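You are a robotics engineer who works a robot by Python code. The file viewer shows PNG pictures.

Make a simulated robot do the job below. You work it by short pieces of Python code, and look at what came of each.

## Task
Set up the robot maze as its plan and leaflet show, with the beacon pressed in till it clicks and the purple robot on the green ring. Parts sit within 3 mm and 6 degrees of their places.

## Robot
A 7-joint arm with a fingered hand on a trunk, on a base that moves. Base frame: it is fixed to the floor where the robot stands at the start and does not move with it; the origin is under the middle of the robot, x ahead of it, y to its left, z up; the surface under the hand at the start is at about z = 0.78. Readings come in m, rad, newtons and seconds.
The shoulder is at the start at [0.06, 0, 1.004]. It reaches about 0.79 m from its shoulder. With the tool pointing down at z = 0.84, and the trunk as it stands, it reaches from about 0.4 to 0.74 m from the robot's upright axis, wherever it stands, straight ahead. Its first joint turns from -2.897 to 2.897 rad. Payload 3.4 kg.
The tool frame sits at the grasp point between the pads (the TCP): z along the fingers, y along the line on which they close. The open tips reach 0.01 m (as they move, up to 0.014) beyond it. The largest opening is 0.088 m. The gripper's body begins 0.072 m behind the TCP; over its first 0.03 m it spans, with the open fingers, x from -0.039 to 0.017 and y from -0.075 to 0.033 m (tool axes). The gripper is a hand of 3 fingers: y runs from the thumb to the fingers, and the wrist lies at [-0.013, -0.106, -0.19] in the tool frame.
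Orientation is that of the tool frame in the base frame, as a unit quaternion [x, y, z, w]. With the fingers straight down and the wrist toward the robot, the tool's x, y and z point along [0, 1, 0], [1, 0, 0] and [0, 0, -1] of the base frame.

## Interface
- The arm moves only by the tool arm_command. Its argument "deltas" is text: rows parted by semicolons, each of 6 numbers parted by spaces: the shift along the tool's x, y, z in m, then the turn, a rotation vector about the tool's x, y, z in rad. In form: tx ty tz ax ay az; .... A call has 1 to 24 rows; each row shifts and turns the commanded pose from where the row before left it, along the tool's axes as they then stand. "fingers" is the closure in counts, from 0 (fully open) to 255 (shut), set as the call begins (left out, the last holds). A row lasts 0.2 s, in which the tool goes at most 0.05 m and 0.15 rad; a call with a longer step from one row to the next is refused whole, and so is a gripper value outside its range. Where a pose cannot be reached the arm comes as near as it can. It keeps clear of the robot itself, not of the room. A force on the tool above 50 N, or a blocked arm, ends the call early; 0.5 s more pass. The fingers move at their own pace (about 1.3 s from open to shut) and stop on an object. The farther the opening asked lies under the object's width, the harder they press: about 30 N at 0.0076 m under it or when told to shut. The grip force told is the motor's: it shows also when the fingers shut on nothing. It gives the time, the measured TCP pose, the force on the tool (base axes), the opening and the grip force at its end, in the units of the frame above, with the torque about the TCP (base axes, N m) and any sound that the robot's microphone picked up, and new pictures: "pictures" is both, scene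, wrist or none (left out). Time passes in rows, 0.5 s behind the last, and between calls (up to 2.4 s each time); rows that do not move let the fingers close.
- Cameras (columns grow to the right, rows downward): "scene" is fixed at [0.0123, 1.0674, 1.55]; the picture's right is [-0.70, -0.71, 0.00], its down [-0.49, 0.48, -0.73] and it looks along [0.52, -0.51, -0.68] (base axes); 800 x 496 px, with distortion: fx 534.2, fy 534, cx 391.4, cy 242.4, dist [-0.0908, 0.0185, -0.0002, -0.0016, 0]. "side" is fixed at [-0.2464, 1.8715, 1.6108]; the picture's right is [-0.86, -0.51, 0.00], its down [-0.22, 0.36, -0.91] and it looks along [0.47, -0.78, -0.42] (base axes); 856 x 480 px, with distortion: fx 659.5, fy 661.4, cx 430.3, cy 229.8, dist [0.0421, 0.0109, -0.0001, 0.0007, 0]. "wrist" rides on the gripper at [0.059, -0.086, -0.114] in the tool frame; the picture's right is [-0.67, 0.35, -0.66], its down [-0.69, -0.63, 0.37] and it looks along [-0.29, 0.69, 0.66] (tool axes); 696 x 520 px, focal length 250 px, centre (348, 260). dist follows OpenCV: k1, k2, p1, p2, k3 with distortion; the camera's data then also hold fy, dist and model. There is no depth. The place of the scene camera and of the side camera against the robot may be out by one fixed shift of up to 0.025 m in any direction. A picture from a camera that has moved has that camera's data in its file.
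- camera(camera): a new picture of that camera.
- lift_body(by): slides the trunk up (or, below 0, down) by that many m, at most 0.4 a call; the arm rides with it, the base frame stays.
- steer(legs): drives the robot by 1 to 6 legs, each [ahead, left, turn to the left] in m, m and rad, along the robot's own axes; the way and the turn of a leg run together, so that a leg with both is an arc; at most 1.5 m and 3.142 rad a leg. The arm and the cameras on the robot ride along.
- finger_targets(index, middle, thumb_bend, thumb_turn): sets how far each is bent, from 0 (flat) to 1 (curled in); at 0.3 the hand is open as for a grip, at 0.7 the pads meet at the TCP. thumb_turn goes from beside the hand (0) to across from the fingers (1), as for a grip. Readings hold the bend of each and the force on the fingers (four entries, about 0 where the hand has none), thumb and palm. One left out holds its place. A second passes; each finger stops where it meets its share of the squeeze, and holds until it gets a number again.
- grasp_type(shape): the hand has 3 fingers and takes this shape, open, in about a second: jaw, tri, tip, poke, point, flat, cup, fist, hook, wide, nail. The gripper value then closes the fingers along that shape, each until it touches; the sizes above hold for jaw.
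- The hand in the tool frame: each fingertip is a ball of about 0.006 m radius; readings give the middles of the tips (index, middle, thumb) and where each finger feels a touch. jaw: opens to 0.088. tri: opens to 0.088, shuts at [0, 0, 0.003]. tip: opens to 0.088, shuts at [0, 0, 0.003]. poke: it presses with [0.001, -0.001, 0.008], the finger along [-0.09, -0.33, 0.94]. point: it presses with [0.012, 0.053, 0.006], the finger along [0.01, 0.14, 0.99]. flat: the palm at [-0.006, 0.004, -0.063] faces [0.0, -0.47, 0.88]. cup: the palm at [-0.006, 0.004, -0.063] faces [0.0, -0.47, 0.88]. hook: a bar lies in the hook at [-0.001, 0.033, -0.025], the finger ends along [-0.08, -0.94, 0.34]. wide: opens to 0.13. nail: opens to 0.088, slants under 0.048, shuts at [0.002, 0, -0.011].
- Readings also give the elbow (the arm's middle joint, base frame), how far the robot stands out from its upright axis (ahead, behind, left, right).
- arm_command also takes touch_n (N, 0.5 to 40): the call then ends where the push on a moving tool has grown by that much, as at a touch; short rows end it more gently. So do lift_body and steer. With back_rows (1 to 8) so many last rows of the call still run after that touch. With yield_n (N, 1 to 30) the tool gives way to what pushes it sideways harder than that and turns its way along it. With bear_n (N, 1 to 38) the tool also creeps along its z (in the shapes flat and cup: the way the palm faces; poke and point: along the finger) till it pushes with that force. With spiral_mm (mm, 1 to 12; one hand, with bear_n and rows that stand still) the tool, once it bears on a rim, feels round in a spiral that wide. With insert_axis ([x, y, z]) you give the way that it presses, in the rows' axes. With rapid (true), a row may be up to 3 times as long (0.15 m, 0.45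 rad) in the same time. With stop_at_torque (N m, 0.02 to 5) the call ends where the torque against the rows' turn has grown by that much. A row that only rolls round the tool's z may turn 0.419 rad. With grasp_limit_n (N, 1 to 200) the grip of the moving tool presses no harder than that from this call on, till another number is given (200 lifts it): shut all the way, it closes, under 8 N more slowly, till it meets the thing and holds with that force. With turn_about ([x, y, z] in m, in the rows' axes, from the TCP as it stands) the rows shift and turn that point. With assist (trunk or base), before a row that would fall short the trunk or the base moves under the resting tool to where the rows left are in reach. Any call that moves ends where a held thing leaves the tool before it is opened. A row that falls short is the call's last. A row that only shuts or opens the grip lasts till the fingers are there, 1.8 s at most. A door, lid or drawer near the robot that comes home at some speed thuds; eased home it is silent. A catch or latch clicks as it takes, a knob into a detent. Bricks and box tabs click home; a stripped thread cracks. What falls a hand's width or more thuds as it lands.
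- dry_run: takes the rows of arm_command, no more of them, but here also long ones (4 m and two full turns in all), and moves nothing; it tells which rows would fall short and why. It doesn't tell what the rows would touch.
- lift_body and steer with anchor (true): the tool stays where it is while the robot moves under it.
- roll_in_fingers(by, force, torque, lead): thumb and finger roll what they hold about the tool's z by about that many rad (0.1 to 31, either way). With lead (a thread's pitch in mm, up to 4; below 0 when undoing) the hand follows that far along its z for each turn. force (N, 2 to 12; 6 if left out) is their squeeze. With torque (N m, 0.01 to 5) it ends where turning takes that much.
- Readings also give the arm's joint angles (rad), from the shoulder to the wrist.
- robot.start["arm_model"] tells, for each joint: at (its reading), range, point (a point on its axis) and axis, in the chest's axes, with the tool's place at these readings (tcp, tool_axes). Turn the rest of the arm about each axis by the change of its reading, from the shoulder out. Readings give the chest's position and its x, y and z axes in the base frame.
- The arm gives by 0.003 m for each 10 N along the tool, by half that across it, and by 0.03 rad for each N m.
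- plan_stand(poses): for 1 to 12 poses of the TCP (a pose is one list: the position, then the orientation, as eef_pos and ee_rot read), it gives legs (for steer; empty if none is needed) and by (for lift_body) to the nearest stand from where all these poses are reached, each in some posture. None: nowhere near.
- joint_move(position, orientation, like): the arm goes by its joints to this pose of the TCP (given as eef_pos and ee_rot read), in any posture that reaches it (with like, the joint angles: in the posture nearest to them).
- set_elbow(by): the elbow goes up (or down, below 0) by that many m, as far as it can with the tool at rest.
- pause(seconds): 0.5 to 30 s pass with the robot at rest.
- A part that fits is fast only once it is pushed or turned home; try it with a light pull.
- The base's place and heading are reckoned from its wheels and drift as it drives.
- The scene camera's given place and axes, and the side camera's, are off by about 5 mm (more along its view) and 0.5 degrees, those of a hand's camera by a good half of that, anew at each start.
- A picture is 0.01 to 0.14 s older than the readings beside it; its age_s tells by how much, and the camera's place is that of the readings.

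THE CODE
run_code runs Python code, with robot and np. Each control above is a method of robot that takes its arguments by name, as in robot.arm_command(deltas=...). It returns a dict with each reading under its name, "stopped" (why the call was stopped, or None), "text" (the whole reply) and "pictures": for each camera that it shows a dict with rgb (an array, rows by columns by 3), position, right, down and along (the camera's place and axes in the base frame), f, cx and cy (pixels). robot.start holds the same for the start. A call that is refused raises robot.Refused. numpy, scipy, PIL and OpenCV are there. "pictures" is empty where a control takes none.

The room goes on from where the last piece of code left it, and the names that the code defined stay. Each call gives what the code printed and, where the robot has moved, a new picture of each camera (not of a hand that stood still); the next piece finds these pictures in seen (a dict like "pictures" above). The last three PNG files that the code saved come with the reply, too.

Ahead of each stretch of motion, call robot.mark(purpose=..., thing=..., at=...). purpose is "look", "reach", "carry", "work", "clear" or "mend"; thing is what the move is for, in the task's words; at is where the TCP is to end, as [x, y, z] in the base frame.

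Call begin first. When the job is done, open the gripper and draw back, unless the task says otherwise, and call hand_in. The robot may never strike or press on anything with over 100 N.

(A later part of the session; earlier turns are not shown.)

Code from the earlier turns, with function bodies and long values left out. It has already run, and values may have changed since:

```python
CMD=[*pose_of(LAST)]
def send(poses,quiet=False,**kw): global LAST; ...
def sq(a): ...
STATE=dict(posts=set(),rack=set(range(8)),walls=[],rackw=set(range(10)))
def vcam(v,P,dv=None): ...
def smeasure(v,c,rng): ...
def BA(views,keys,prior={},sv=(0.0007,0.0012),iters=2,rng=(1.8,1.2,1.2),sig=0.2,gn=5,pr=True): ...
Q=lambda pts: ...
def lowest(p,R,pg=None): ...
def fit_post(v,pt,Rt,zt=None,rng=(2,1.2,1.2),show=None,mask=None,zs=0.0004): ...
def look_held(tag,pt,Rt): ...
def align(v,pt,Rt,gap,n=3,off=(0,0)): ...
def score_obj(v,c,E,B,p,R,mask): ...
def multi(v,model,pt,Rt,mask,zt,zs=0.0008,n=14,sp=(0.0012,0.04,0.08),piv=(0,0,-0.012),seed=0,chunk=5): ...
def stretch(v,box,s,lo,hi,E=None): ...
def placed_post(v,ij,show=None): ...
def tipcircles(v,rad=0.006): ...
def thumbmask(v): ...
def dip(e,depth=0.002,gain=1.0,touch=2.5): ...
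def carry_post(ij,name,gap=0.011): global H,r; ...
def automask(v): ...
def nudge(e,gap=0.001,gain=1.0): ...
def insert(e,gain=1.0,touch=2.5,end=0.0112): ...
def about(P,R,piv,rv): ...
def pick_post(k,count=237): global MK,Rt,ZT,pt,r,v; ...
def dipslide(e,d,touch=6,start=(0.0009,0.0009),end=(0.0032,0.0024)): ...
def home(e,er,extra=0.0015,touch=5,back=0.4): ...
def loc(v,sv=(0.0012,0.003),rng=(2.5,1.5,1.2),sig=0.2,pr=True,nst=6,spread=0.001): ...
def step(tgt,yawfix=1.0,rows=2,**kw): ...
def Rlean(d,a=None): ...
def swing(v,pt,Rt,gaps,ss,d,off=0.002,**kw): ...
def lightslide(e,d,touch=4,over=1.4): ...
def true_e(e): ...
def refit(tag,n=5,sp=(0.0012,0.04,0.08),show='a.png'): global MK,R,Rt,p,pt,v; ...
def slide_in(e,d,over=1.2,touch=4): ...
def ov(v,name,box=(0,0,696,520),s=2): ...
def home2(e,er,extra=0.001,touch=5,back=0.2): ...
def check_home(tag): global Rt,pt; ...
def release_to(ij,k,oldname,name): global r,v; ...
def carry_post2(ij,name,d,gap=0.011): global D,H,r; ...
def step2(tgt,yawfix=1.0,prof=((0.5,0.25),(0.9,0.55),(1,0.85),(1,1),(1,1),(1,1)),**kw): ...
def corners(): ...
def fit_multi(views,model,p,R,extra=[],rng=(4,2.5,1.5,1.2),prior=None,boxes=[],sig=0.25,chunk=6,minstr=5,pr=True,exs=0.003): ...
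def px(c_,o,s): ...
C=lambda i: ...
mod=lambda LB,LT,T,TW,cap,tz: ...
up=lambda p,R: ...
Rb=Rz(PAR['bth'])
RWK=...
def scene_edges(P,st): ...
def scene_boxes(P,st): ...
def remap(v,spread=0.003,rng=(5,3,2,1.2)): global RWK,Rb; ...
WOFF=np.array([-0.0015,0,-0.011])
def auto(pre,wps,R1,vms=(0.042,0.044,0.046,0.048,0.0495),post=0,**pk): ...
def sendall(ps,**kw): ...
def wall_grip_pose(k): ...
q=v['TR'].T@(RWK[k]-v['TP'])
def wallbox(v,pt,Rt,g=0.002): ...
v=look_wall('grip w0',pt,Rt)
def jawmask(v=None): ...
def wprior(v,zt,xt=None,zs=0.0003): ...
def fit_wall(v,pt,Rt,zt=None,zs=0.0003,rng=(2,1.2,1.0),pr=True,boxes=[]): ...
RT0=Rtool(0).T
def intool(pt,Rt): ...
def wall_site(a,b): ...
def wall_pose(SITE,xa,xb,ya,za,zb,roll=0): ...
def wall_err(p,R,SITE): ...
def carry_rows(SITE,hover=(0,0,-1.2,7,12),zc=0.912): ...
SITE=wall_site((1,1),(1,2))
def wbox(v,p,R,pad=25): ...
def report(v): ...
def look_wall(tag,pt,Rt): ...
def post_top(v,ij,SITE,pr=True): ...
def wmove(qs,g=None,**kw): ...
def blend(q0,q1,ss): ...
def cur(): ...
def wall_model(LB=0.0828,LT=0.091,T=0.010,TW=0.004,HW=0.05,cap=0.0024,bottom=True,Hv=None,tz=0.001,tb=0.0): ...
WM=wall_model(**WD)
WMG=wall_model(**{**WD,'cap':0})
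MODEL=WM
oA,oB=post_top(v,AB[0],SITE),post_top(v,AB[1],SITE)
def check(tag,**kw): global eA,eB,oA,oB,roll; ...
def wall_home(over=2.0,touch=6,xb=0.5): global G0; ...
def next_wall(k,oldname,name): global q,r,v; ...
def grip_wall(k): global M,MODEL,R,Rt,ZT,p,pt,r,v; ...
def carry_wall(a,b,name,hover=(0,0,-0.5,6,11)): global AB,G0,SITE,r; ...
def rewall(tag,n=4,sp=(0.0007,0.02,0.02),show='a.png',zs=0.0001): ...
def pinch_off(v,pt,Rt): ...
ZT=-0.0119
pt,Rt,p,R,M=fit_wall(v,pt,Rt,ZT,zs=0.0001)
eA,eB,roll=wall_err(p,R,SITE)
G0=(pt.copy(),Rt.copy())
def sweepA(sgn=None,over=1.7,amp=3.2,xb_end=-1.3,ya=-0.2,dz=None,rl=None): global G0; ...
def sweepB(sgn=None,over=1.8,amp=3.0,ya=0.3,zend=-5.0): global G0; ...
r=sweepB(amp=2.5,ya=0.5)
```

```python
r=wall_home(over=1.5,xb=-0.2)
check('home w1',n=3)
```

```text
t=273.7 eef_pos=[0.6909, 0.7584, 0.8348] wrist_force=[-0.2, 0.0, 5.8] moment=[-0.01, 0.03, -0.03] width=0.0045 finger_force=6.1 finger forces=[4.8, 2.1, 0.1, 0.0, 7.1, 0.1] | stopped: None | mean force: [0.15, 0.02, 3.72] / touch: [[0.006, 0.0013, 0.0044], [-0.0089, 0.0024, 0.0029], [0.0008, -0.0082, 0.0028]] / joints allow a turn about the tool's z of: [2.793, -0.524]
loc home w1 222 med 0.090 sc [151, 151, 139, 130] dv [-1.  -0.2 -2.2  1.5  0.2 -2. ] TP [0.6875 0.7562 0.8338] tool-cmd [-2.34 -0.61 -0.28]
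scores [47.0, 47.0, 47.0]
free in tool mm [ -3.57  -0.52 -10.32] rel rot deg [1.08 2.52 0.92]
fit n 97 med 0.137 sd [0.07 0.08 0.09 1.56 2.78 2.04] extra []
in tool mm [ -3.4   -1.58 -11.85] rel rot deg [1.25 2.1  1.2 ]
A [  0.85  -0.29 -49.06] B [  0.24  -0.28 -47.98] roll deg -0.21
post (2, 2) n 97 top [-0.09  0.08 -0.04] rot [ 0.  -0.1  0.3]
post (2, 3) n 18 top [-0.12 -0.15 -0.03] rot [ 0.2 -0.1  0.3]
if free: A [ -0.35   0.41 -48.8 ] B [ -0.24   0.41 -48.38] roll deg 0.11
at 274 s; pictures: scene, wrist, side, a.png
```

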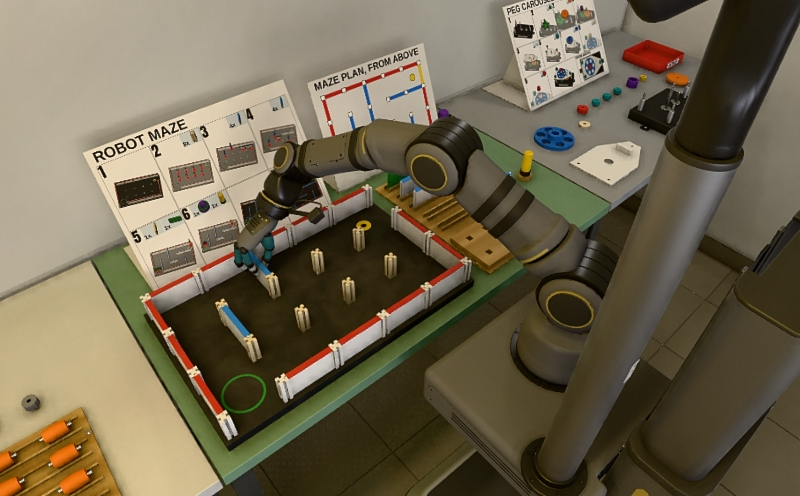

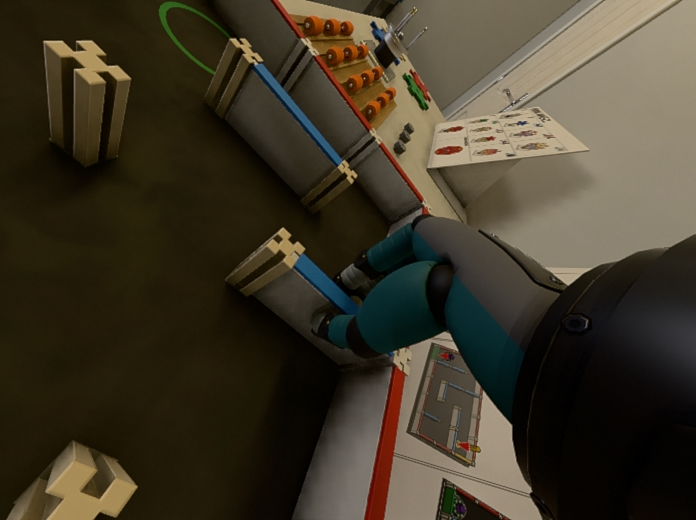

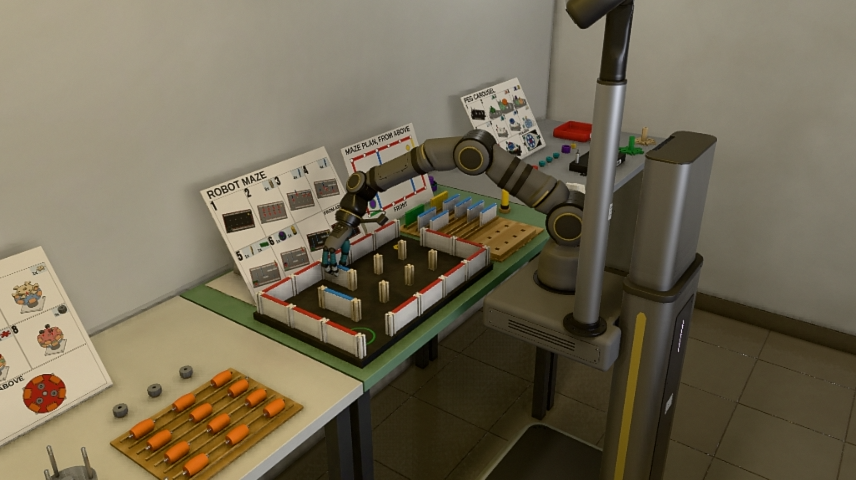

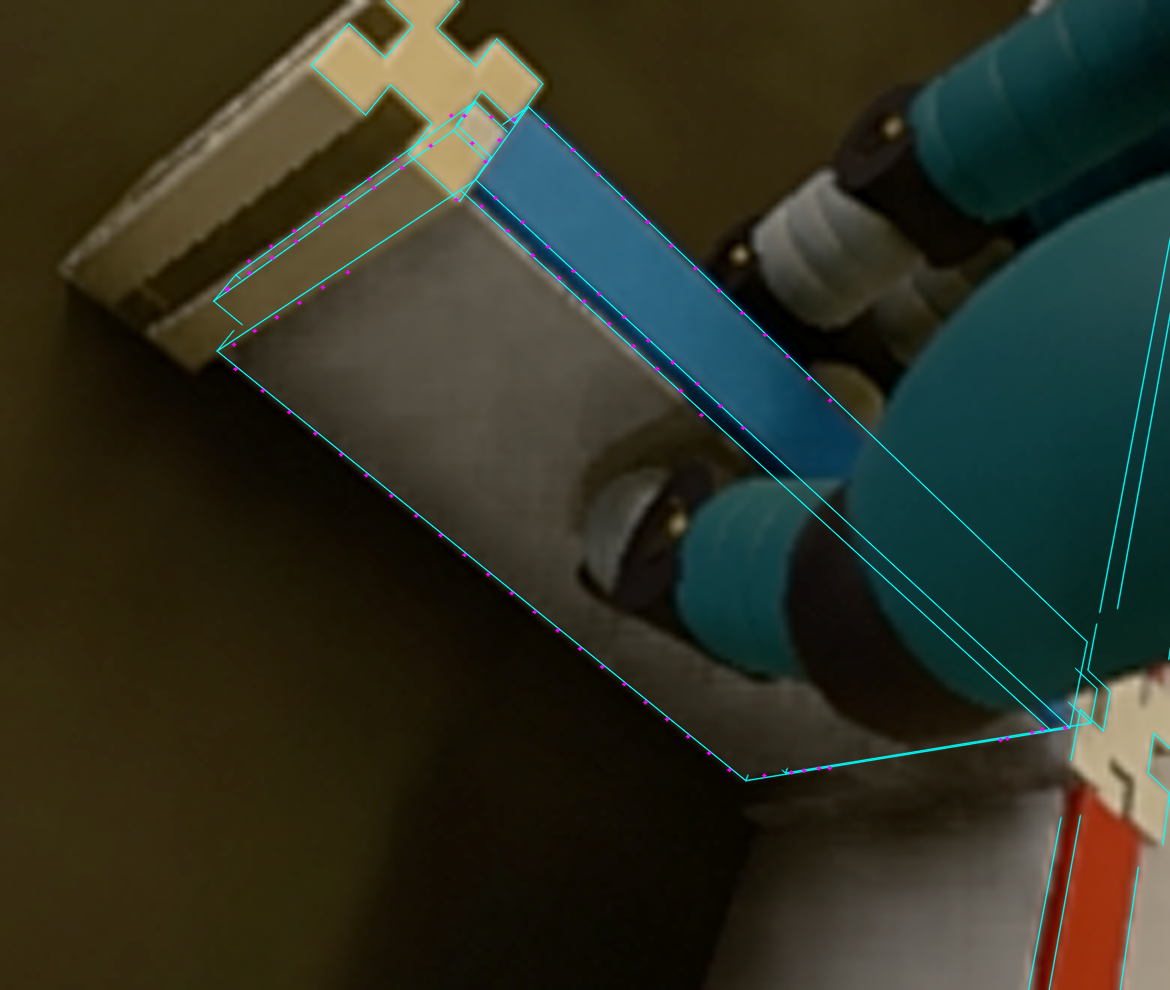

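```python
def grip_wall(k,count=246):
    global v,r,pt,Rt,ZT,MODEL,p,R,M
    assert abs(q[1])<0.005 and abs(q[0])<0.007
    d=v['TR']@np.array([(q[0]+0.0025)*0.8,(q[1]+0.001)*0.8,0]); z0=q[2]
    r=send([(CMD[0]+d,CMD[1])]*4,fingers=count); print(r['fingertips'])
    STATE['rackw'].discard(k)
    pt,Rt=WOFF*[1,0,0]+[0,0,z0],v['TR'].T@Rb
    v=look_wall('grip w%d'%k,pt,Rt)
    pt=v['TR'].T@(RWK[k]-v['TP']); Rt=v['TR'].T@Rb; intool(pt,Rt); ZT=(pt[2]+z0)/2-0.0003
    MODEL=WM if k<8 else WMG; pt=np.array([pt[0],-0.0013,ZT]); Rt=RT0.copy()
OFFR=np.array([0.001,0.001,0.0005])
next_wall(2,'second blue wall','third blue wall')
grip_wall(2)
carry_wall((3,2),(4,2),'third blue wall'); print('pinch',pinch_off(v,pt,Rt))
```

```text
19
t=280.1 eef_pos=[0.6434, 0.3333, 0.8222] wrist_force=[-0.7, 0.1, -0.4] moment=[0.02, 0.03, -0.01] width=0.025 finger_force=0.0 finger forces=[0.1, 0.0, 0.1, 0.0, 0.0, 0.1] | stopped: None | joints allow a turn about the tool's z of: [2.618, -1.745]
loc at w2 290 med 0.136 sc [148, 148, 148, 148] dv [-0.4  1.2 -1.3 -1.7 -2.1  0.5] TP [0.6407 0.3331 0.8224] tool-cmd [-0.61 -0.18 -1.24]
wall in tool [ -2.3479  -0.3168 -11.7405] [ 0.0092  0.0071 -0.0159] [0.124, 0.571, -0.361, 1.822, 1.26, 0.438, -1.473]
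t=281.8 eef_pos=[0.6444, 0.3343, 0.8214] wrist_force=[-0.9, 0.6, 0.7] moment=[-0.01, 0.0, 0.03] width=0.0071 finger_force=16.3 finger forces=[10.1, 4.9, 0.0, 0.0, 15.1, 0.0] | stopped: None | mean force: [-0.24, -0.25, 0.12] / touch: [[0.0049, 0.0051, 0.003], [-0.0102, 0.0049, 0.003], [0.0004, -0.0045, 0.0022]] / joints allow a turn about the tool's z of: [2.618, -1.745]
[[0.0045, 0.0086, 0.0033], [-0.0104, 0.0091, 0.0029], [0.001, -0.0088, 0.0018]]
loc grip w2 256 med 0.114 sc [147, 147, 147, 146] dv [ 0.   1.  -1.5  0.   0.7  1.3] TP [0.6422 0.3337 0.8218] tool-cmd [ 0.32  0.29 -1.8 ]
in tool mm [ -3.02  -1.74 -12.31] rel rot deg [0.01 0.09 0.01]
14
t=285.1 eef_pos=[0.6296, 0.613, 0.8898] wrist_force=[-0.4, 0.0, 0.4] moment=[-0.01, -0.03, 0.01] width=0.0074 finger_force=17.0 finger forces=[8.4, 5.1, 0.0, 0.0, 13.6, 0.0] | stopped: None | touch: [[0.0048, 0.005, 0.0029], [-0.0092, 0.0053, 0.0032], [0.0001, -0.0049, 0.0022]] / joints allow a turn about the tool's z of: [2.269, -2.967]
[[0.0045, 0.0086, 0.0033], [-0.0094, 0.0092, 0.003], [0.001, -0.0088, 0.0018]] [-1.216, 0.365, -0.976, 2.03, 0.171, 0.302, 0.195]
loc hover third blue wall 303 med 0.112 sc [176, 176, 175, 175] dv [-0.7  0.3 -1.2 -3.2 -0.7 -0.8] TP [0.6297 0.6134 0.8901] tool-cmd [-0.    1.13 -1.93]
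scores [56.0, 47.5, 47.5, 47.5, 47.5, 47.5]
free in tool mm [ -2.66   1.37 -12.45] rel rot deg [0.15 2.8  0.02]
fit n 100 med 0.136 sd [0.09 0.06 0.09 2.08 1.53 1.57] extra []
in tool mm [ -2.67   1.47 -12.33] rel rot deg [ 0.12  2.86 -0.01]
A [-0.11  0.94  6.2 ] B [-0.36  1.05 10.61] roll deg 3.21
post (3, 2) n 56 top [-0.04  0.29 -0.01] rot [ 0.1  0.1 -0.4]
post (4, 2) n 57 top [ 0.41  0.06 -0.04] rot [-0.1  0.5  1. ]
if free: A [-0.5   0.49  6.06] B [-0.73  0.61 10.66] roll deg 0.35
pinch -0.7529205814140716
at 285 s; pictures: scene, wrist, side, a.png
```

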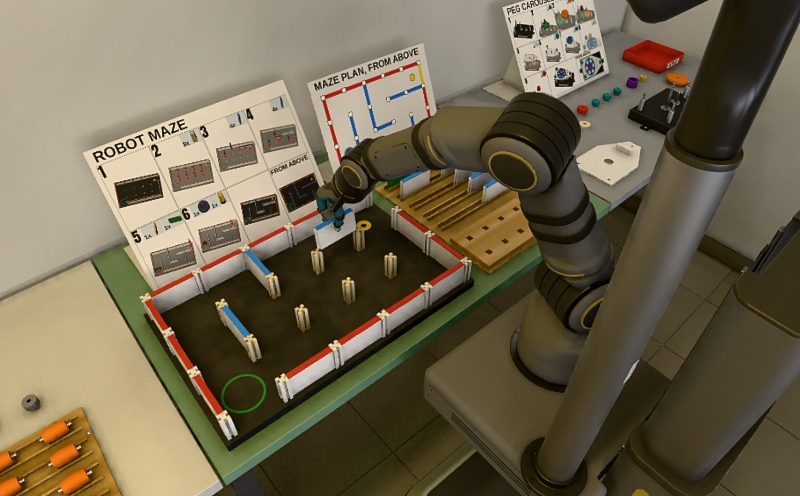

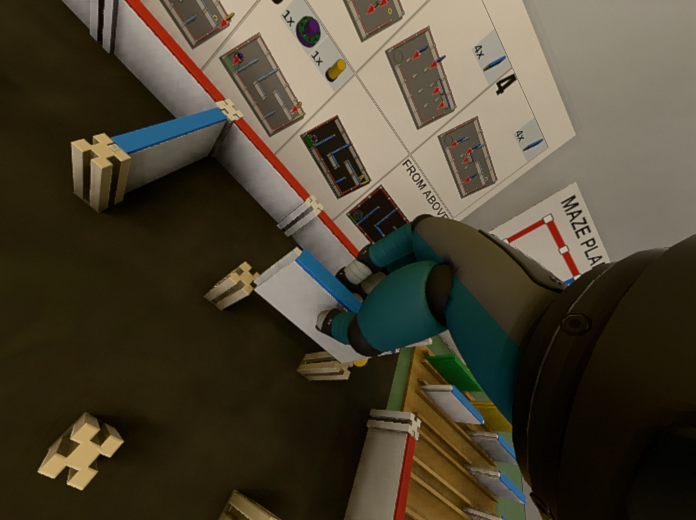

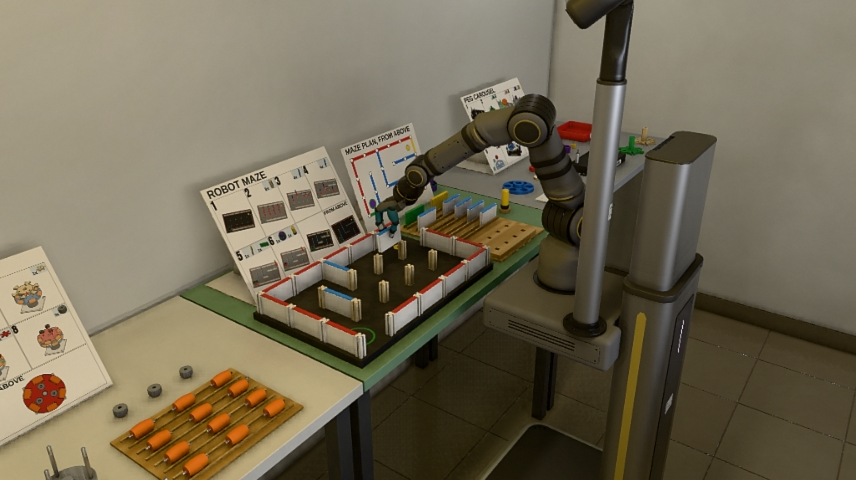

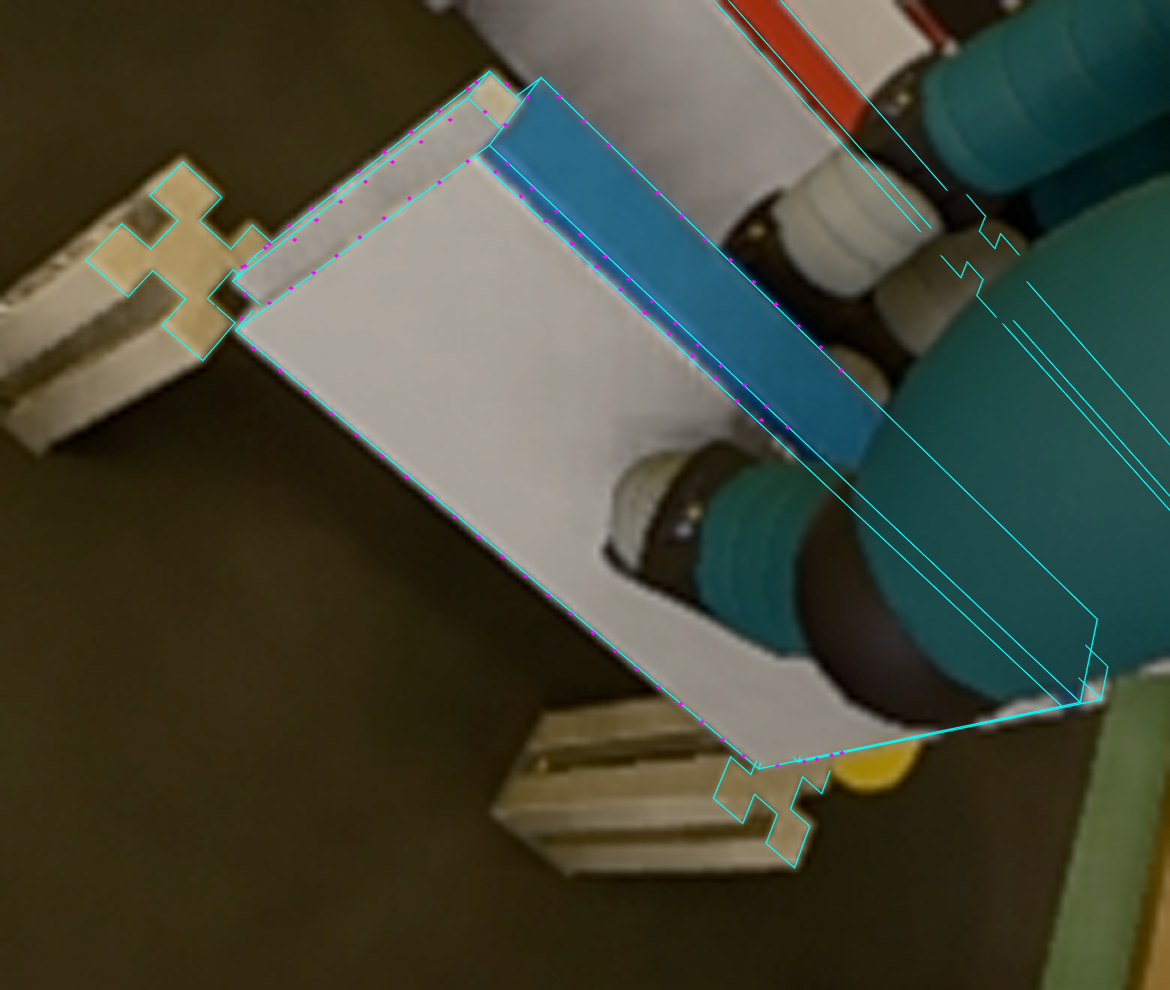

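```python
def setZT(z):
    global ZT,pt,Rt,p,R,M,eA,eB,roll
    ZT=z; pt,Rt,p,R,M=fit_wall(v,pt,Rt,ZT,zs=0.0001,rng=(1.5,1.0),pr=False); eA,eB,roll=wall_err(p,R,SITE)
def sweepA(s,start=2.0,over=1.8,amp=3.2,xb_end=None,ya=-0.1,dz=5.0,zend=-3.6):
    global G0
    G0=(pt.copy(),Rt.copy()); xs=oA[0]-s*start; db=np.clip(eB[0]-eA[0],-1.5,1.5); rl=roll*0.6
    xb_end=oB[0]+s*1.3 if xb_end is None else xb_end
    q1=(xs,xs+db,ya-0.4,0.6,0.6+dz,roll); qs=[]
    if eA[2]>4: qs+=blend(cur(),q1,[(.7,.7,.7,.5,.5,0)])
    if eA[2]>1.5: qs+=[q1]
    qs+=[(xs,xs+db,ya-0.4,-0.8,-0.8+dz,roll),(xs+s*0.2,xs+s*0.2+db,ya-0.3,-over,-over+dz,roll)]
    n=int(np.ceil((start+amp)/1.3))
    for i in range(1,n+1):
        x=xs+(oA[0]+s*amp-xs)*i/n; qs.append((x,x+db*(1-0.5*i/n),ya-0.3,-over,-over+dz,roll))
    qs+=[(oA[0]+s*amp*0.5,(qs[-1][1]+xb_end)/2,ya,-over-0.9,-over-0.9+dz,(roll+rl)/2),(oA[0],xb_end,ya,zend,zend+dz,rl)]
    return wmove(qs+[qs[-1]]*2,touch_n=5)
setZT(-0.0129)
r=sweepA(+1)
print(r['fingertips']); check('A in w2',n=6,sp=(0.001,0.02,0.03)); print('pinch',pinch_off(v,pt,Rt))
```

```text
A [-0.43  1.11  6.78] B [-0.55  1.21 11.07] roll deg 3.01
t=287.7 eef_pos=[0.632, 0.6132, 0.8809] wrist_force=[-0.2, 1.0, -0.9] moment=[-0.01, -0.02, 0.0] width=0.0071 finger_force=16.6 finger forces=[9.3, 4.8, 0.1, 0.0, 14.1, 0.0] | stopped: None | mean force: [-0.31, -0.15, -0.27] / touch: [[0.0045, 0.0045, 0.0032], [-0.0096, 0.0037, 0.0029], [0.0002, -0.0055, 0.0012]] / joints allow a turn about the tool's z of: [2.443, -0.175]
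[[0.0039, 0.0073, 0.0031], [-0.0083, 0.008, 0.0036], [0.001, -0.0088, 0.0018]]
loc A in w2 314 med 0.107 sc [187, 187, 187, 187] dv [-0.4  0.2 -1.5  0.5  0.6  1.1] TP [0.6298 0.6124 0.8813] tool-cmd [-0.3   1.1  -0.72]
scores [60.6, 60.6, 60.6, 60.6, 60.6, 60.6]
free in tool mm [ -2.68   0.56 -12.9 ] rel rot deg [-0.29  2.1  -3.51]
fit n 115 med 0.166 sd [0.08 0.06 0.09 1.87 1.41 1.47] extra []
in tool mm [ -2.68   0.57 -12.9 ] rel rot deg [-0.29  2.1  -3.51]
A [ 2.57 -0.78 -2.87] B [-1.07 -0.5   3.2 ] roll deg 0.82
post (3, 2) n 67 top [ 1.29  0.28 -0.01] rot [ 0.1  2.  -0.5]
post (4, 2) n 56 top [ 0.13 -0.18 -0.05] rot [0.2 0.5 1. ]
if free: A [-0.25 -0.29 -2.54] B [ 1.77 -0.11  2.79] roll deg 1.39
pinch -0.8943871387329664
at 288 s; pictures: scene, wrist, side, a.png
```

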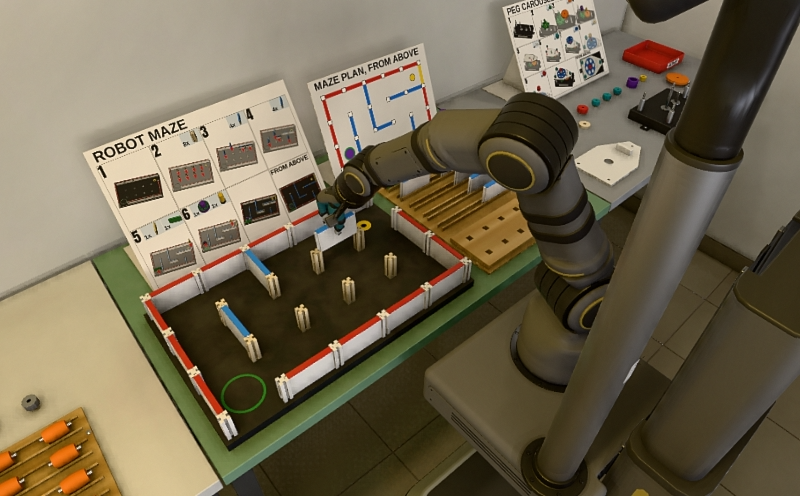

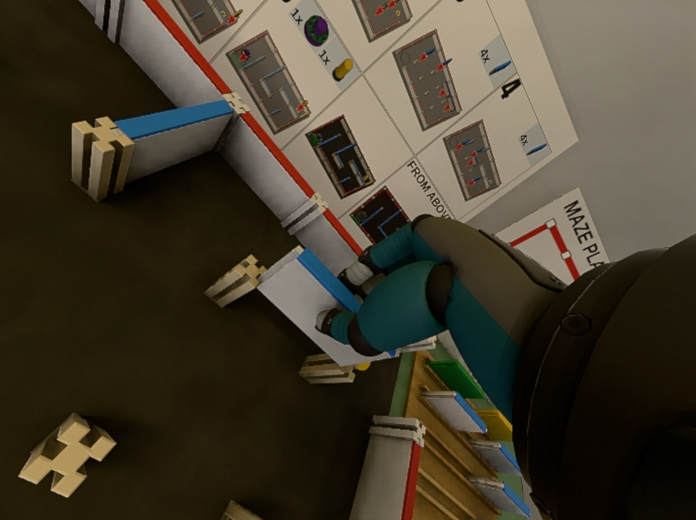

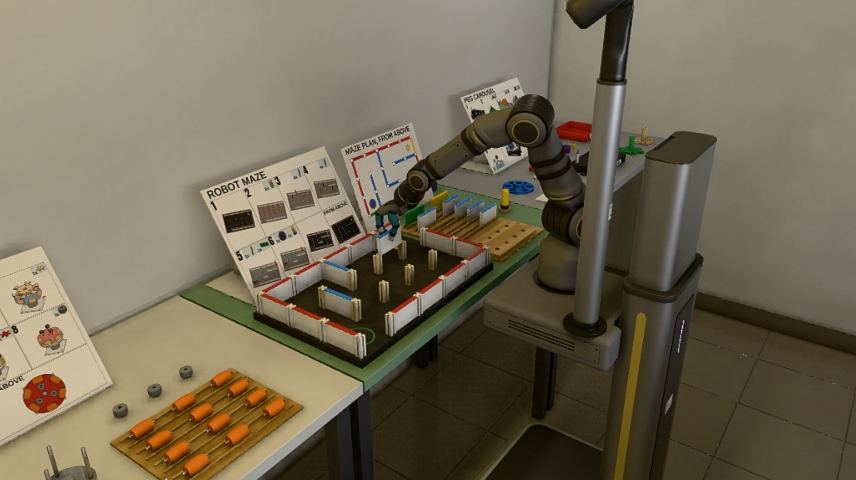

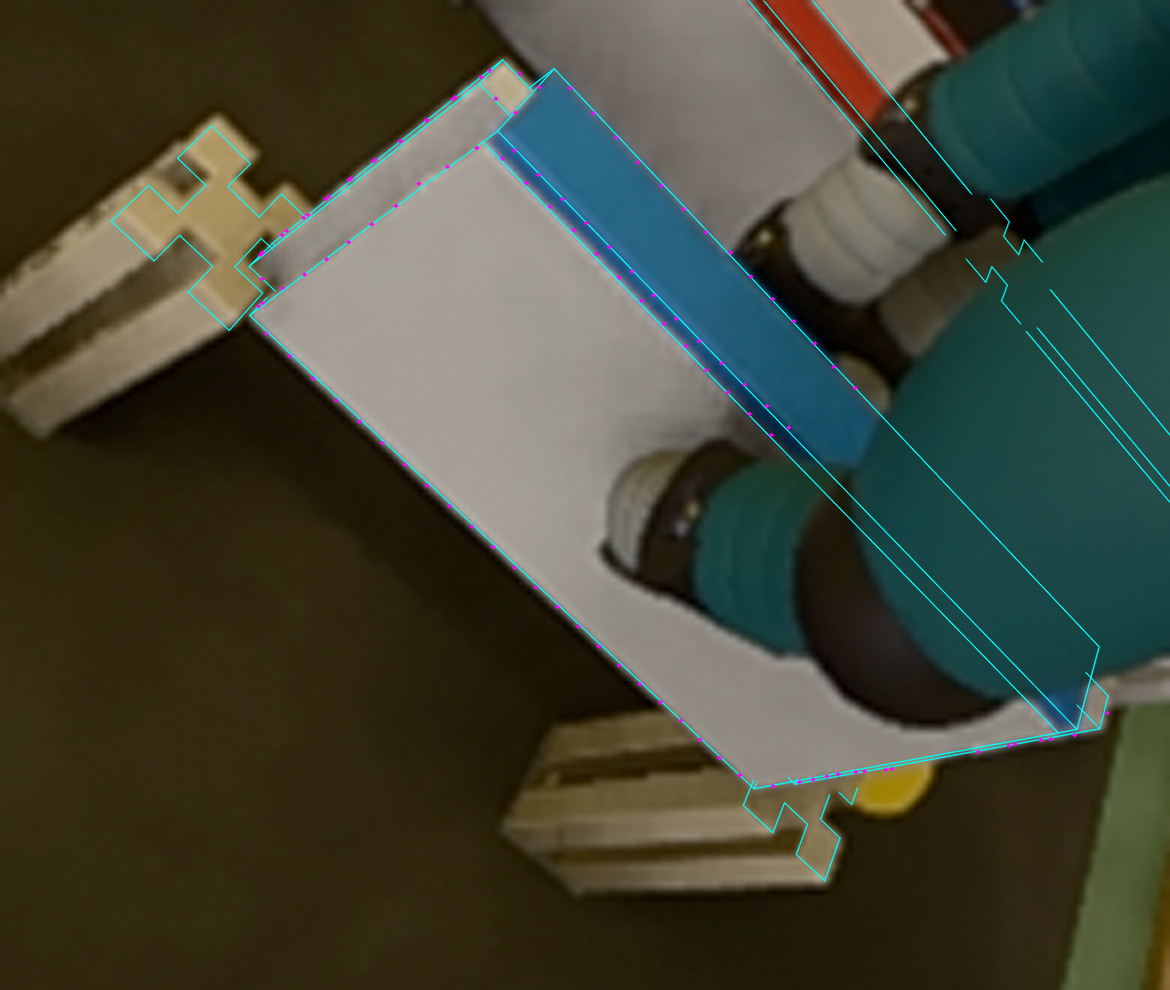

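```python
setZT(-0.0142); print('pinch',pinch_off(v,pt,Rt))
def sweepB(s,start=1.6,over=1.8,amp=3.0,ya=0.2,zend=-5.0,xa=None):
    global G0
    G0=(pt.copy(),Rt.copy()); xs=oB[0]-s*start; dz=min(eB[2]-eA[2],5.0); xa0=np.clip(eA[0],-0.6,0.6) if xa is None else xa
    qs=[]
    if eB[2]>2.2: qs+=[((eA[0]+xa0)/2,(eB[0]+xs*2)/3,ya,1.2-dz,1.2,roll*0.9)]
    qs+=[(xa0,xs,ya,-0.5-dz,-0.5,roll*0.8),(xa0,xs+s*0.2,ya,-over-dz,-over,roll*0.7)]
    n=int(np.ceil((start+amp)/1.3))
    for i in range(1,n+1):
        x=xs+(oB[0]+s*amp-xs)*i/n; qs.append((xa0+(s*1.2-xa0)*i/n,x,ya,-over-dz,-over,roll*0.6))
    qs+=[(s*0.6,oB[0]+s*amp*0.5,ya,-over-1.2-dz*0.9,-over-1.2,roll*0.4),(0,oB[0]+s*0.3,ya*0.5,zend-dz*0.8,zend,roll*0.2)]
    return wmove(qs+[qs[-1]]*2,touch_n=5)
r=sweepB(+1,start=1.8,amp=3.2)
print(r['fingertips']); check('B in w2',n=6,sp=(0.001,0.02,0.03)); print('pinch',pinch_off(v,pt,Rt))
```

```text
A [ 1.72 -0.34 -1.6 ] B [-1.4  -0.11  4.13] roll deg 0.55
pinch -0.1048701654529405
t=290.3 eef_pos=[0.6314, 0.6132, 0.8742] wrist_force=[-0.2, 0.5, -0.5] moment=[-0.02, -0.03, 0.0] width=0.0071 finger_force=15.3 finger forces=[7.3, 4.7, 0.0, 0.0, 12.0, 0.1] | stopped: None | mean force: [0.12, -0.03, -0.21] / touch: [[0.0047, 0.0034, 0.0025], [-0.0099, 0.0036, 0.003], [-0.0009, -0.006, 0.0019]] / joints allow a turn about the tool's z of: [2.618, 0.0]
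[[0.0054, 0.008, 0.0026], [-0.0096, 0.0083, 0.003], [-0.0014, -0.0091, 0.0021]]
loc B in w2 285 med 0.099 sc [177, 177, 168, 168] dv [-1.1  1.7 -1.5  1.   1.9 -0.2] TP [0.6296 0.6118 0.8726] tool-cmd [-0.12  0.69 -1.18]
scores [57.8, 57.5, 57.0, 43.0, 24.8, 24.2]
free in tool mm [ -3.14   0.41 -12.24] rel rot deg [-0.44  1.82  0.72]
fit n 104 med 0.218 sd [0.09 0.06 0.09 2.04 1.57 1.52] extra []
in tool mm [ -2.69  -0.83 -14.06] rel rot deg [-0.15  1.41  1.28]
A [-3.81 -0.85 -9.59] B [ 3.78 -0.43 -5.29] roll deg 0.05
post (3, 2) n 62 top [-3.69  0.3   0.04] rot [-0.  -3.9 -0.9]
post (4, 2) n 60 top [ 4.55 -1.93 -0.01] rot [ 1.7  5.  -0.7]
if free: A [-0.07 -0.35 -9.52] B [ 0.5  -0.26 -5.38] roll deg 0.48
pinch 0.7793337024261656
at 290 s; pictures: scene, wrist, side, a.png
```

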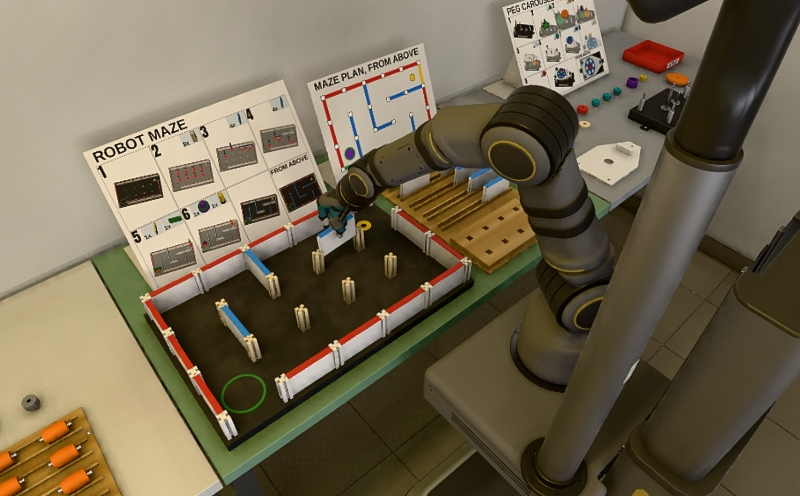

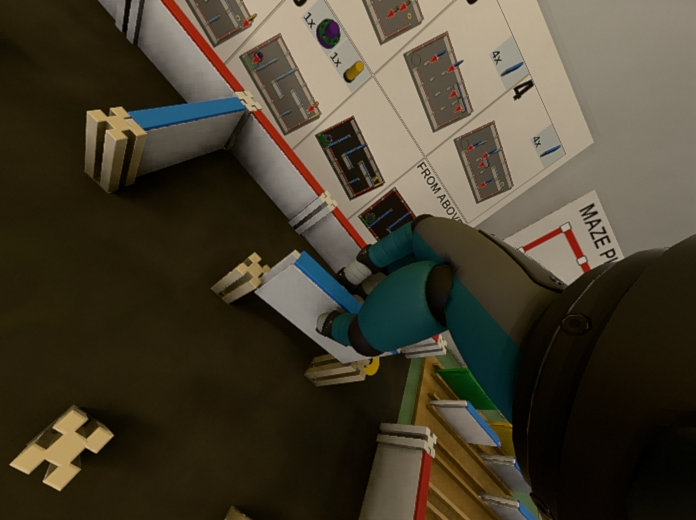

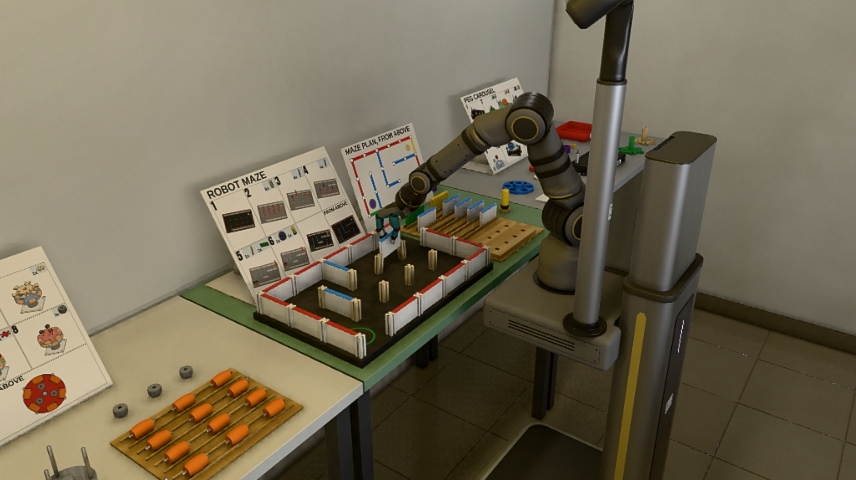

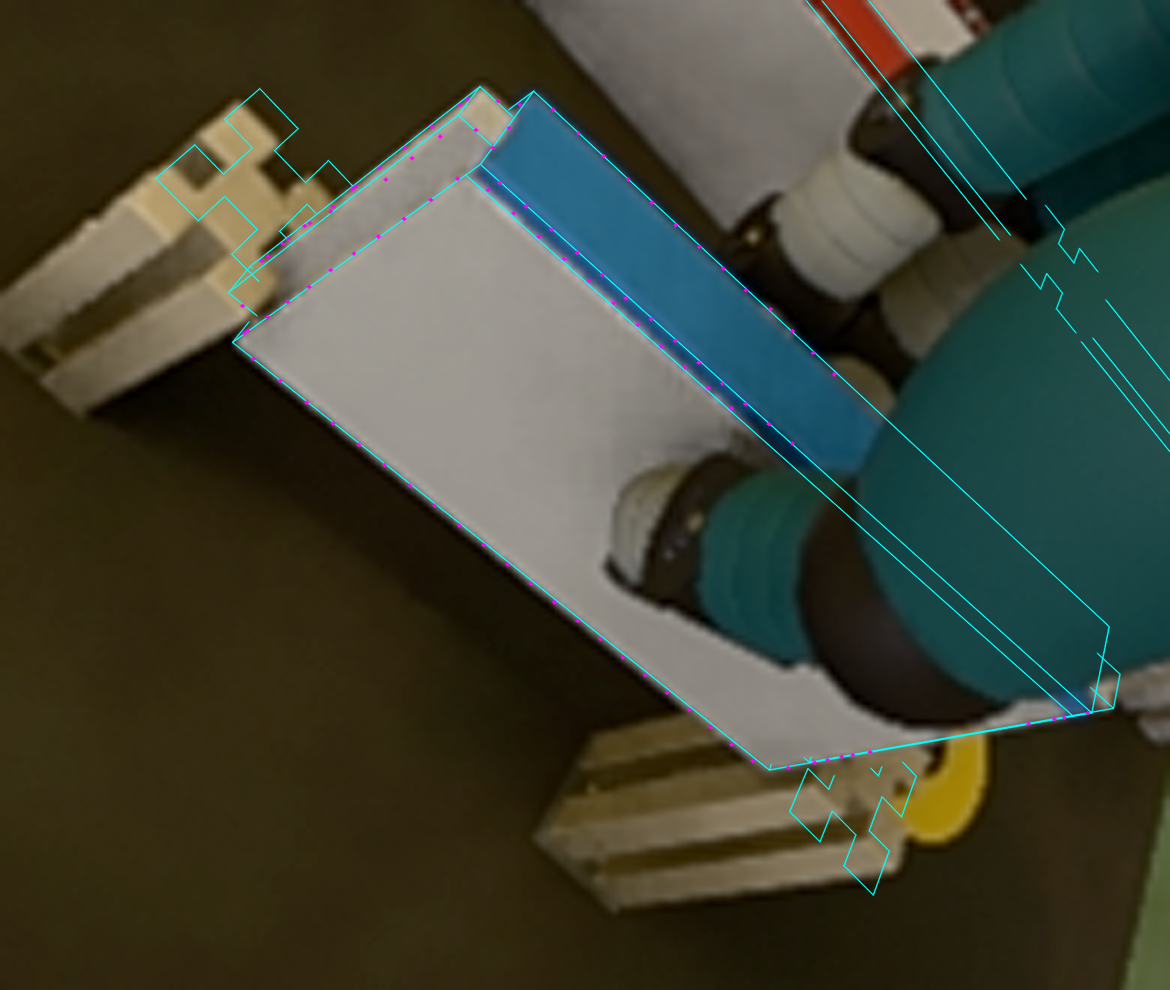

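```python
def wall_home(over=1.8,touch=6,xb=0.0):
    global G0
    G0=(pt.copy(),Rt.copy()); zm=(eA[2]+eB[2])/2; dz=eB[2]-eA[2]; zend=-48-over
    qs=[]; 
    if max(abs(eA[0]-xb),abs(eB[0]-xb))>2:
        qs+=[(xb+(eA[0]-xb)*w,xb+(eB[0]-xb)*w,eA[1],eA[2]-d_,eB[2]-d_,roll) for w,d_ in ((0.5,0.5),(0.1,2))]; zm-=2; f=0.1
    else: f=1
    n=int(np.ceil((zm-zend)/4.8))
    for i in range(1,n+1):
        z=zm+(zend-zm)*i/n; w=max(0,1-i/3)
        qs.append((xb+(eA[0]-xb)*w*f,xb+(eB[0]-xb)*w*f,eA[1]*w-0.1*(1-w),z-dz*w/2,z+dz*w/2,roll*w))
    return wmove(qs+[qs[-1]]*2,touch_n=touch)
r=wall_home()
check('home w2',n=6,sp=(0.001,0.02,0.04))
```

```text
t=293.1 eef_pos=[0.633, 0.6116, 0.8322] wrist_force=[-1.3, -0.6, 5.2] moment=[-0.04, 0.02, 0.02] width=0.0068 finger_force=15.9 finger forces=[8.2, 5.3, 0.2, 0.0, 14.5, 0.1] | stopped: None | mean force: [-1.12, 0.24, 2.9] / touch: [[0.0048, 0.0047, 0.0025], [-0.0096, 0.0051, 0.0035], [0.0004, -0.0045, 0.0019]] / joints allow a turn about the tool's z of: [2.967, 0.0]
loc home w2 177 med 0.097 sc [115, 115, 115, 115] dv [ 0.9  0.5 -1.  -1.6  0.6  1.8] TP [0.6307 0.611  0.8327] tool-cmd [0.84 1.05 1.05]
scores [54.9, 54.9, 49.7, 49.7, 49.3, 49.1]
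free in tool mm [ -2.89   1.75 -12.33] rel rot deg [-0.86  3.84  0.99]
fit n 90 med 0.139 sd [0.1  0.07 0.09 2.59 1.72 2.04] extra []
in tool mm [ -2.61   0.37 -14.1 ] rel rot deg [-0.55  3.21  1.36]
A [  1.02   0.09 -47.78] B [  0.83   0.09 -47.19] roll deg 1.25
post (3, 2) n 83 top [-0.21  0.68 -0.01] rot [-0.4  0.2 -1.6]
post (4, 2) n 56 top [ 2.09 -0.75  0.03] rot [ 0.5  2.4 -0.9]
if free: A [  1.4    0.35 -47.58] B [  1.08   0.35 -47.58] roll deg -0.55
at 293 s; pictures: scene, wrist, side, a.png
```

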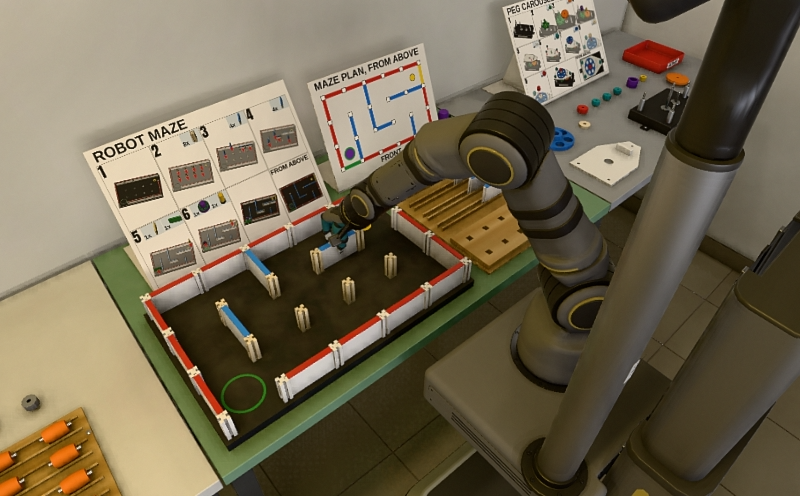

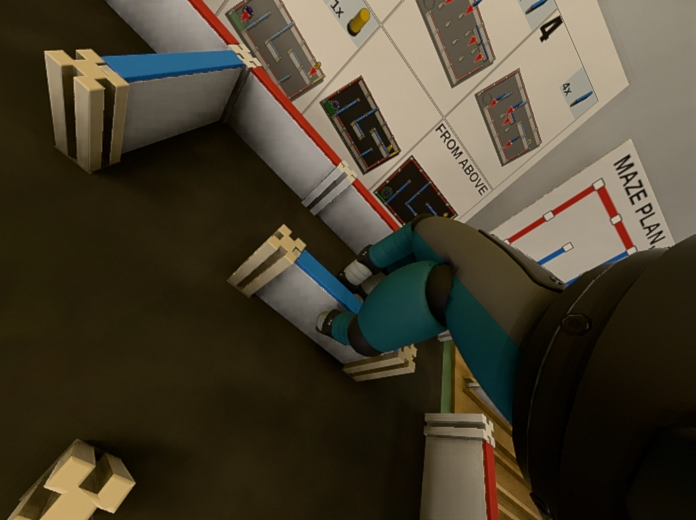

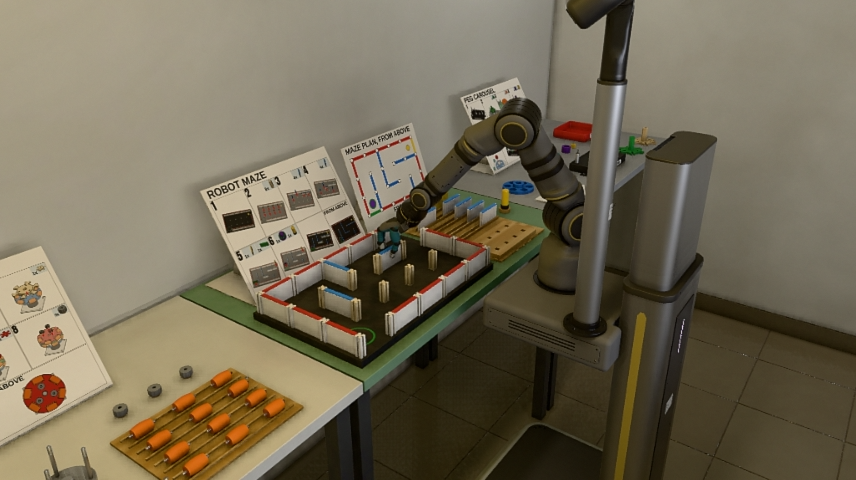

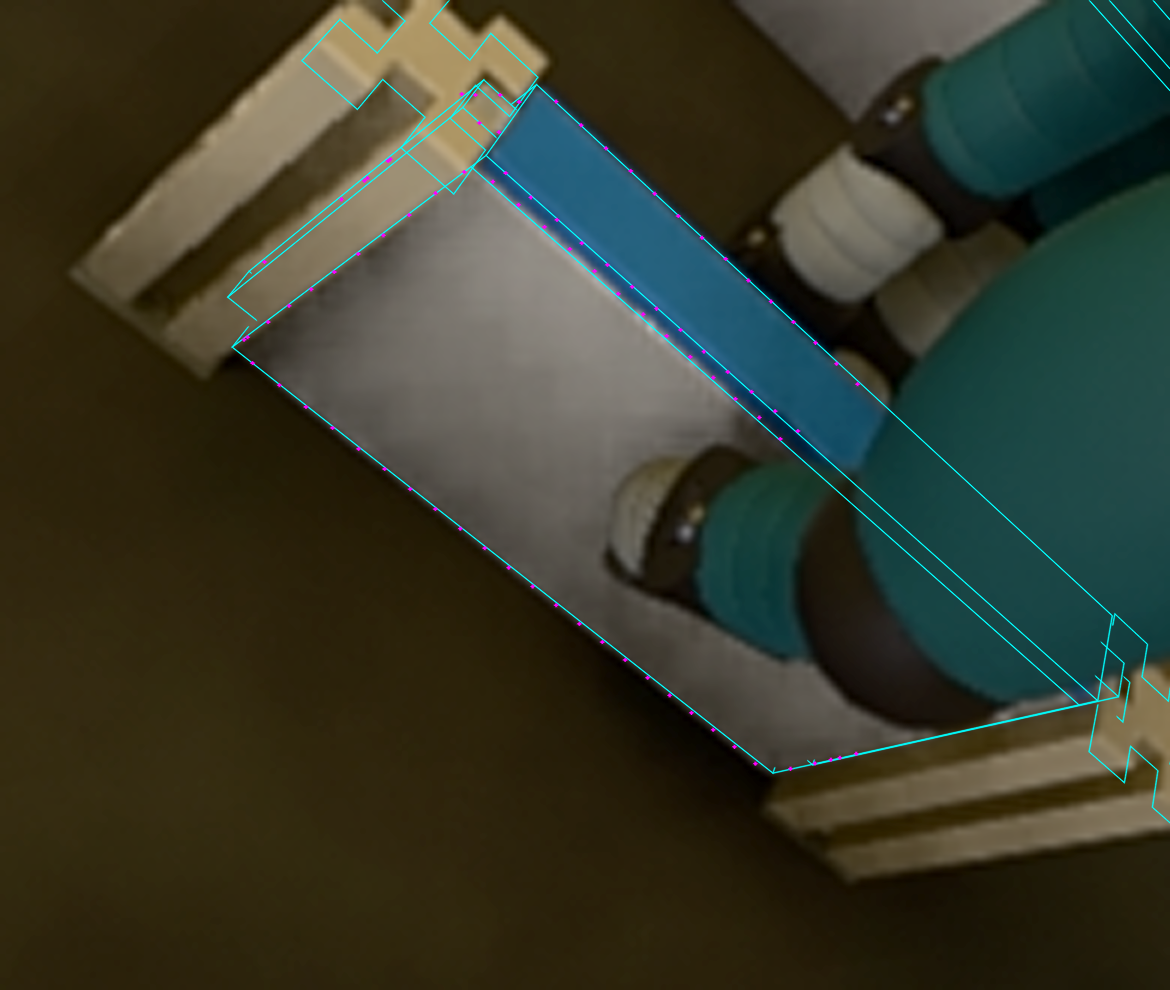

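```python
def autoZT(target=0.3,w=0.7):
    z0=ZT; po=pinch_off(v,pt,Rt); z=z0-w*(target-po)/0.62*1e-3
    setZT(float(np.clip(z,z0-0.002,z0+0.001))); print('ZT',round(z0*1e3,2),'->',round(ZT*1e3,2),'pinch',round(po,2),'->',round(pinch_off(v,pt,Rt),2))
next_wall(3,'third blue wall','fourth blue wall')
grip_wall(3,244)
carry_wall((4,2),(5,2),'fourth blue wall'); autoZT(); post_top(v,(3,2),SITE)
```

```text
14
t=299.2 eef_pos=[0.6878, 0.3317, 0.8204] wrist_force=[0.1, 0.1, 0.9] moment=[-0.02, 0.0, -0.01] width=0.0283 finger_force=0.0 finger forces=[0.0, 0.0, 0.0, 0.0, 0.0, 0.0] | stopped: None | joints allow a turn about the tool's z of: [2.094, -1.222]
loc at w3 222 med 0.139 sc [111, 111, 111, 111] dv [-0.1  1.9 -0.9  2.7 -1.5  1.2] TP [0.6855 0.3307 0.8207] tool-cmd [-0.68  1.1  -2.9 ]
wall in tool [ -3.5607  -0.1618 -13.4117] [0.2448 0.0345 0.1168] [0.312, 0.672, -0.091, 1.607, 0.857, 0.37, -1.105]
t=300.7 eef_pos=[0.688, 0.3312, 0.8213] wrist_force=[-0.1, 0.2, 0.8] moment=[0.01, 0.0, 0.01] width=0.0085 finger_force=23.0 finger forces=[1.3, 1.7, 0.0, 0.0, 3.3, 0.0] | stopped: None | mean force: [-0.32, -0.03, 0.0] / touch: [[0.0048, 0.005, 0.0026], [-0.0091, 0.0035, 0.0035], [0.0004, -0.0059, 0.0016]] / joints allow a turn about the tool's z of: [2.094, -1.222]
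[[0.0041, 0.0094, 0.0035], [-0.0089, 0.0087, 0.0034], [0.0007, -0.0099, 0.0028]]
loc grip w3 194 med 0.153 sc [92, 92, 92, 92] dv [ 0.4  2.  -1.5  1.4  1.2  1.7] TP [0.6869 0.3311 0.8202] tool-cmd [ 0.13  2.44 -3.35]
in tool mm [ -4.16  -1.51 -13.86] rel rot deg [-0.07  0.    0.04]
11
t=303.6 eef_pos=[0.6257, 0.5156, 0.8916] wrist_force=[-0.4, 0.0, -0.9] moment=[0.02, -0.02, 0.02] width=0.0077 finger_force=15.1 finger forces=[7.3, 6.1, 0.0, 0.0, 13.4, 0.0] | stopped: None | touch: [[0.0048, 0.0055, 0.0016], [-0.0091, 0.005, 0.0034], [0.0, -0.0054, 0.0018]] / joints allow a turn about the tool's z of: [0.0, 0.0]
[[0.0042, 0.0087, 0.0017], [-0.0097, 0.0077, 0.0035], [0.0009, -0.0079, 0.0013]] [-0.532, 0.188, -0.504, 2.101, 0.059, 0.234, -0.009]
loc hover fourth blue wall 338 med 0.096 sc [216, 216, 216, 216] dv [-0.2  2.3 -0.1 -0.   2.9  0.7] TP [0.6235 0.5136 0.8908] tool-cmd [ 1.82  2.1  -1.04]
scores [59.4, 59.1, 51.5, 51.5, 51.0, 51.0]
free in tool mm [ -3.83   0.59 -14.02] rel rot deg [ 0.37  1.1  -5.22]
fit n 121 med 0.167 sd [0.08 0.06 0.09 1.88 1.43 1.47] extra []
in tool mm [ -3.84   0.64 -13.95] rel rot deg [ 0.36  1.11 -5.24]
A [ 6.91 -0.1   8.67] B [-1.62  0.4  12.89] roll deg 1.22
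post (4, 2) n 51 top [ 0.   -0.15 -0.01] rot [ 0.2  0.3 -1.1]
post (5, 2) n 35 top [-0.14 -0.04 -0.  ] rot [-0.1 -0.1  0. ]
if free: A [ 1.76 -0.57  8.45] B [ 1.49 -0.45 13.14] roll deg 0.13
A [6.33 0.29 9.57] B [-1.77  0.73 13.43] roll deg 1.06
ZT -13.94 -> -14.82 pinch -0.48 -> 0.03
post (3, 2) n 74 top [ 0.2   0.3  -0.02] rot [-0.7  0.6 -0.2]
at 304 s; pictures: scene, wrist, side, a.png
```

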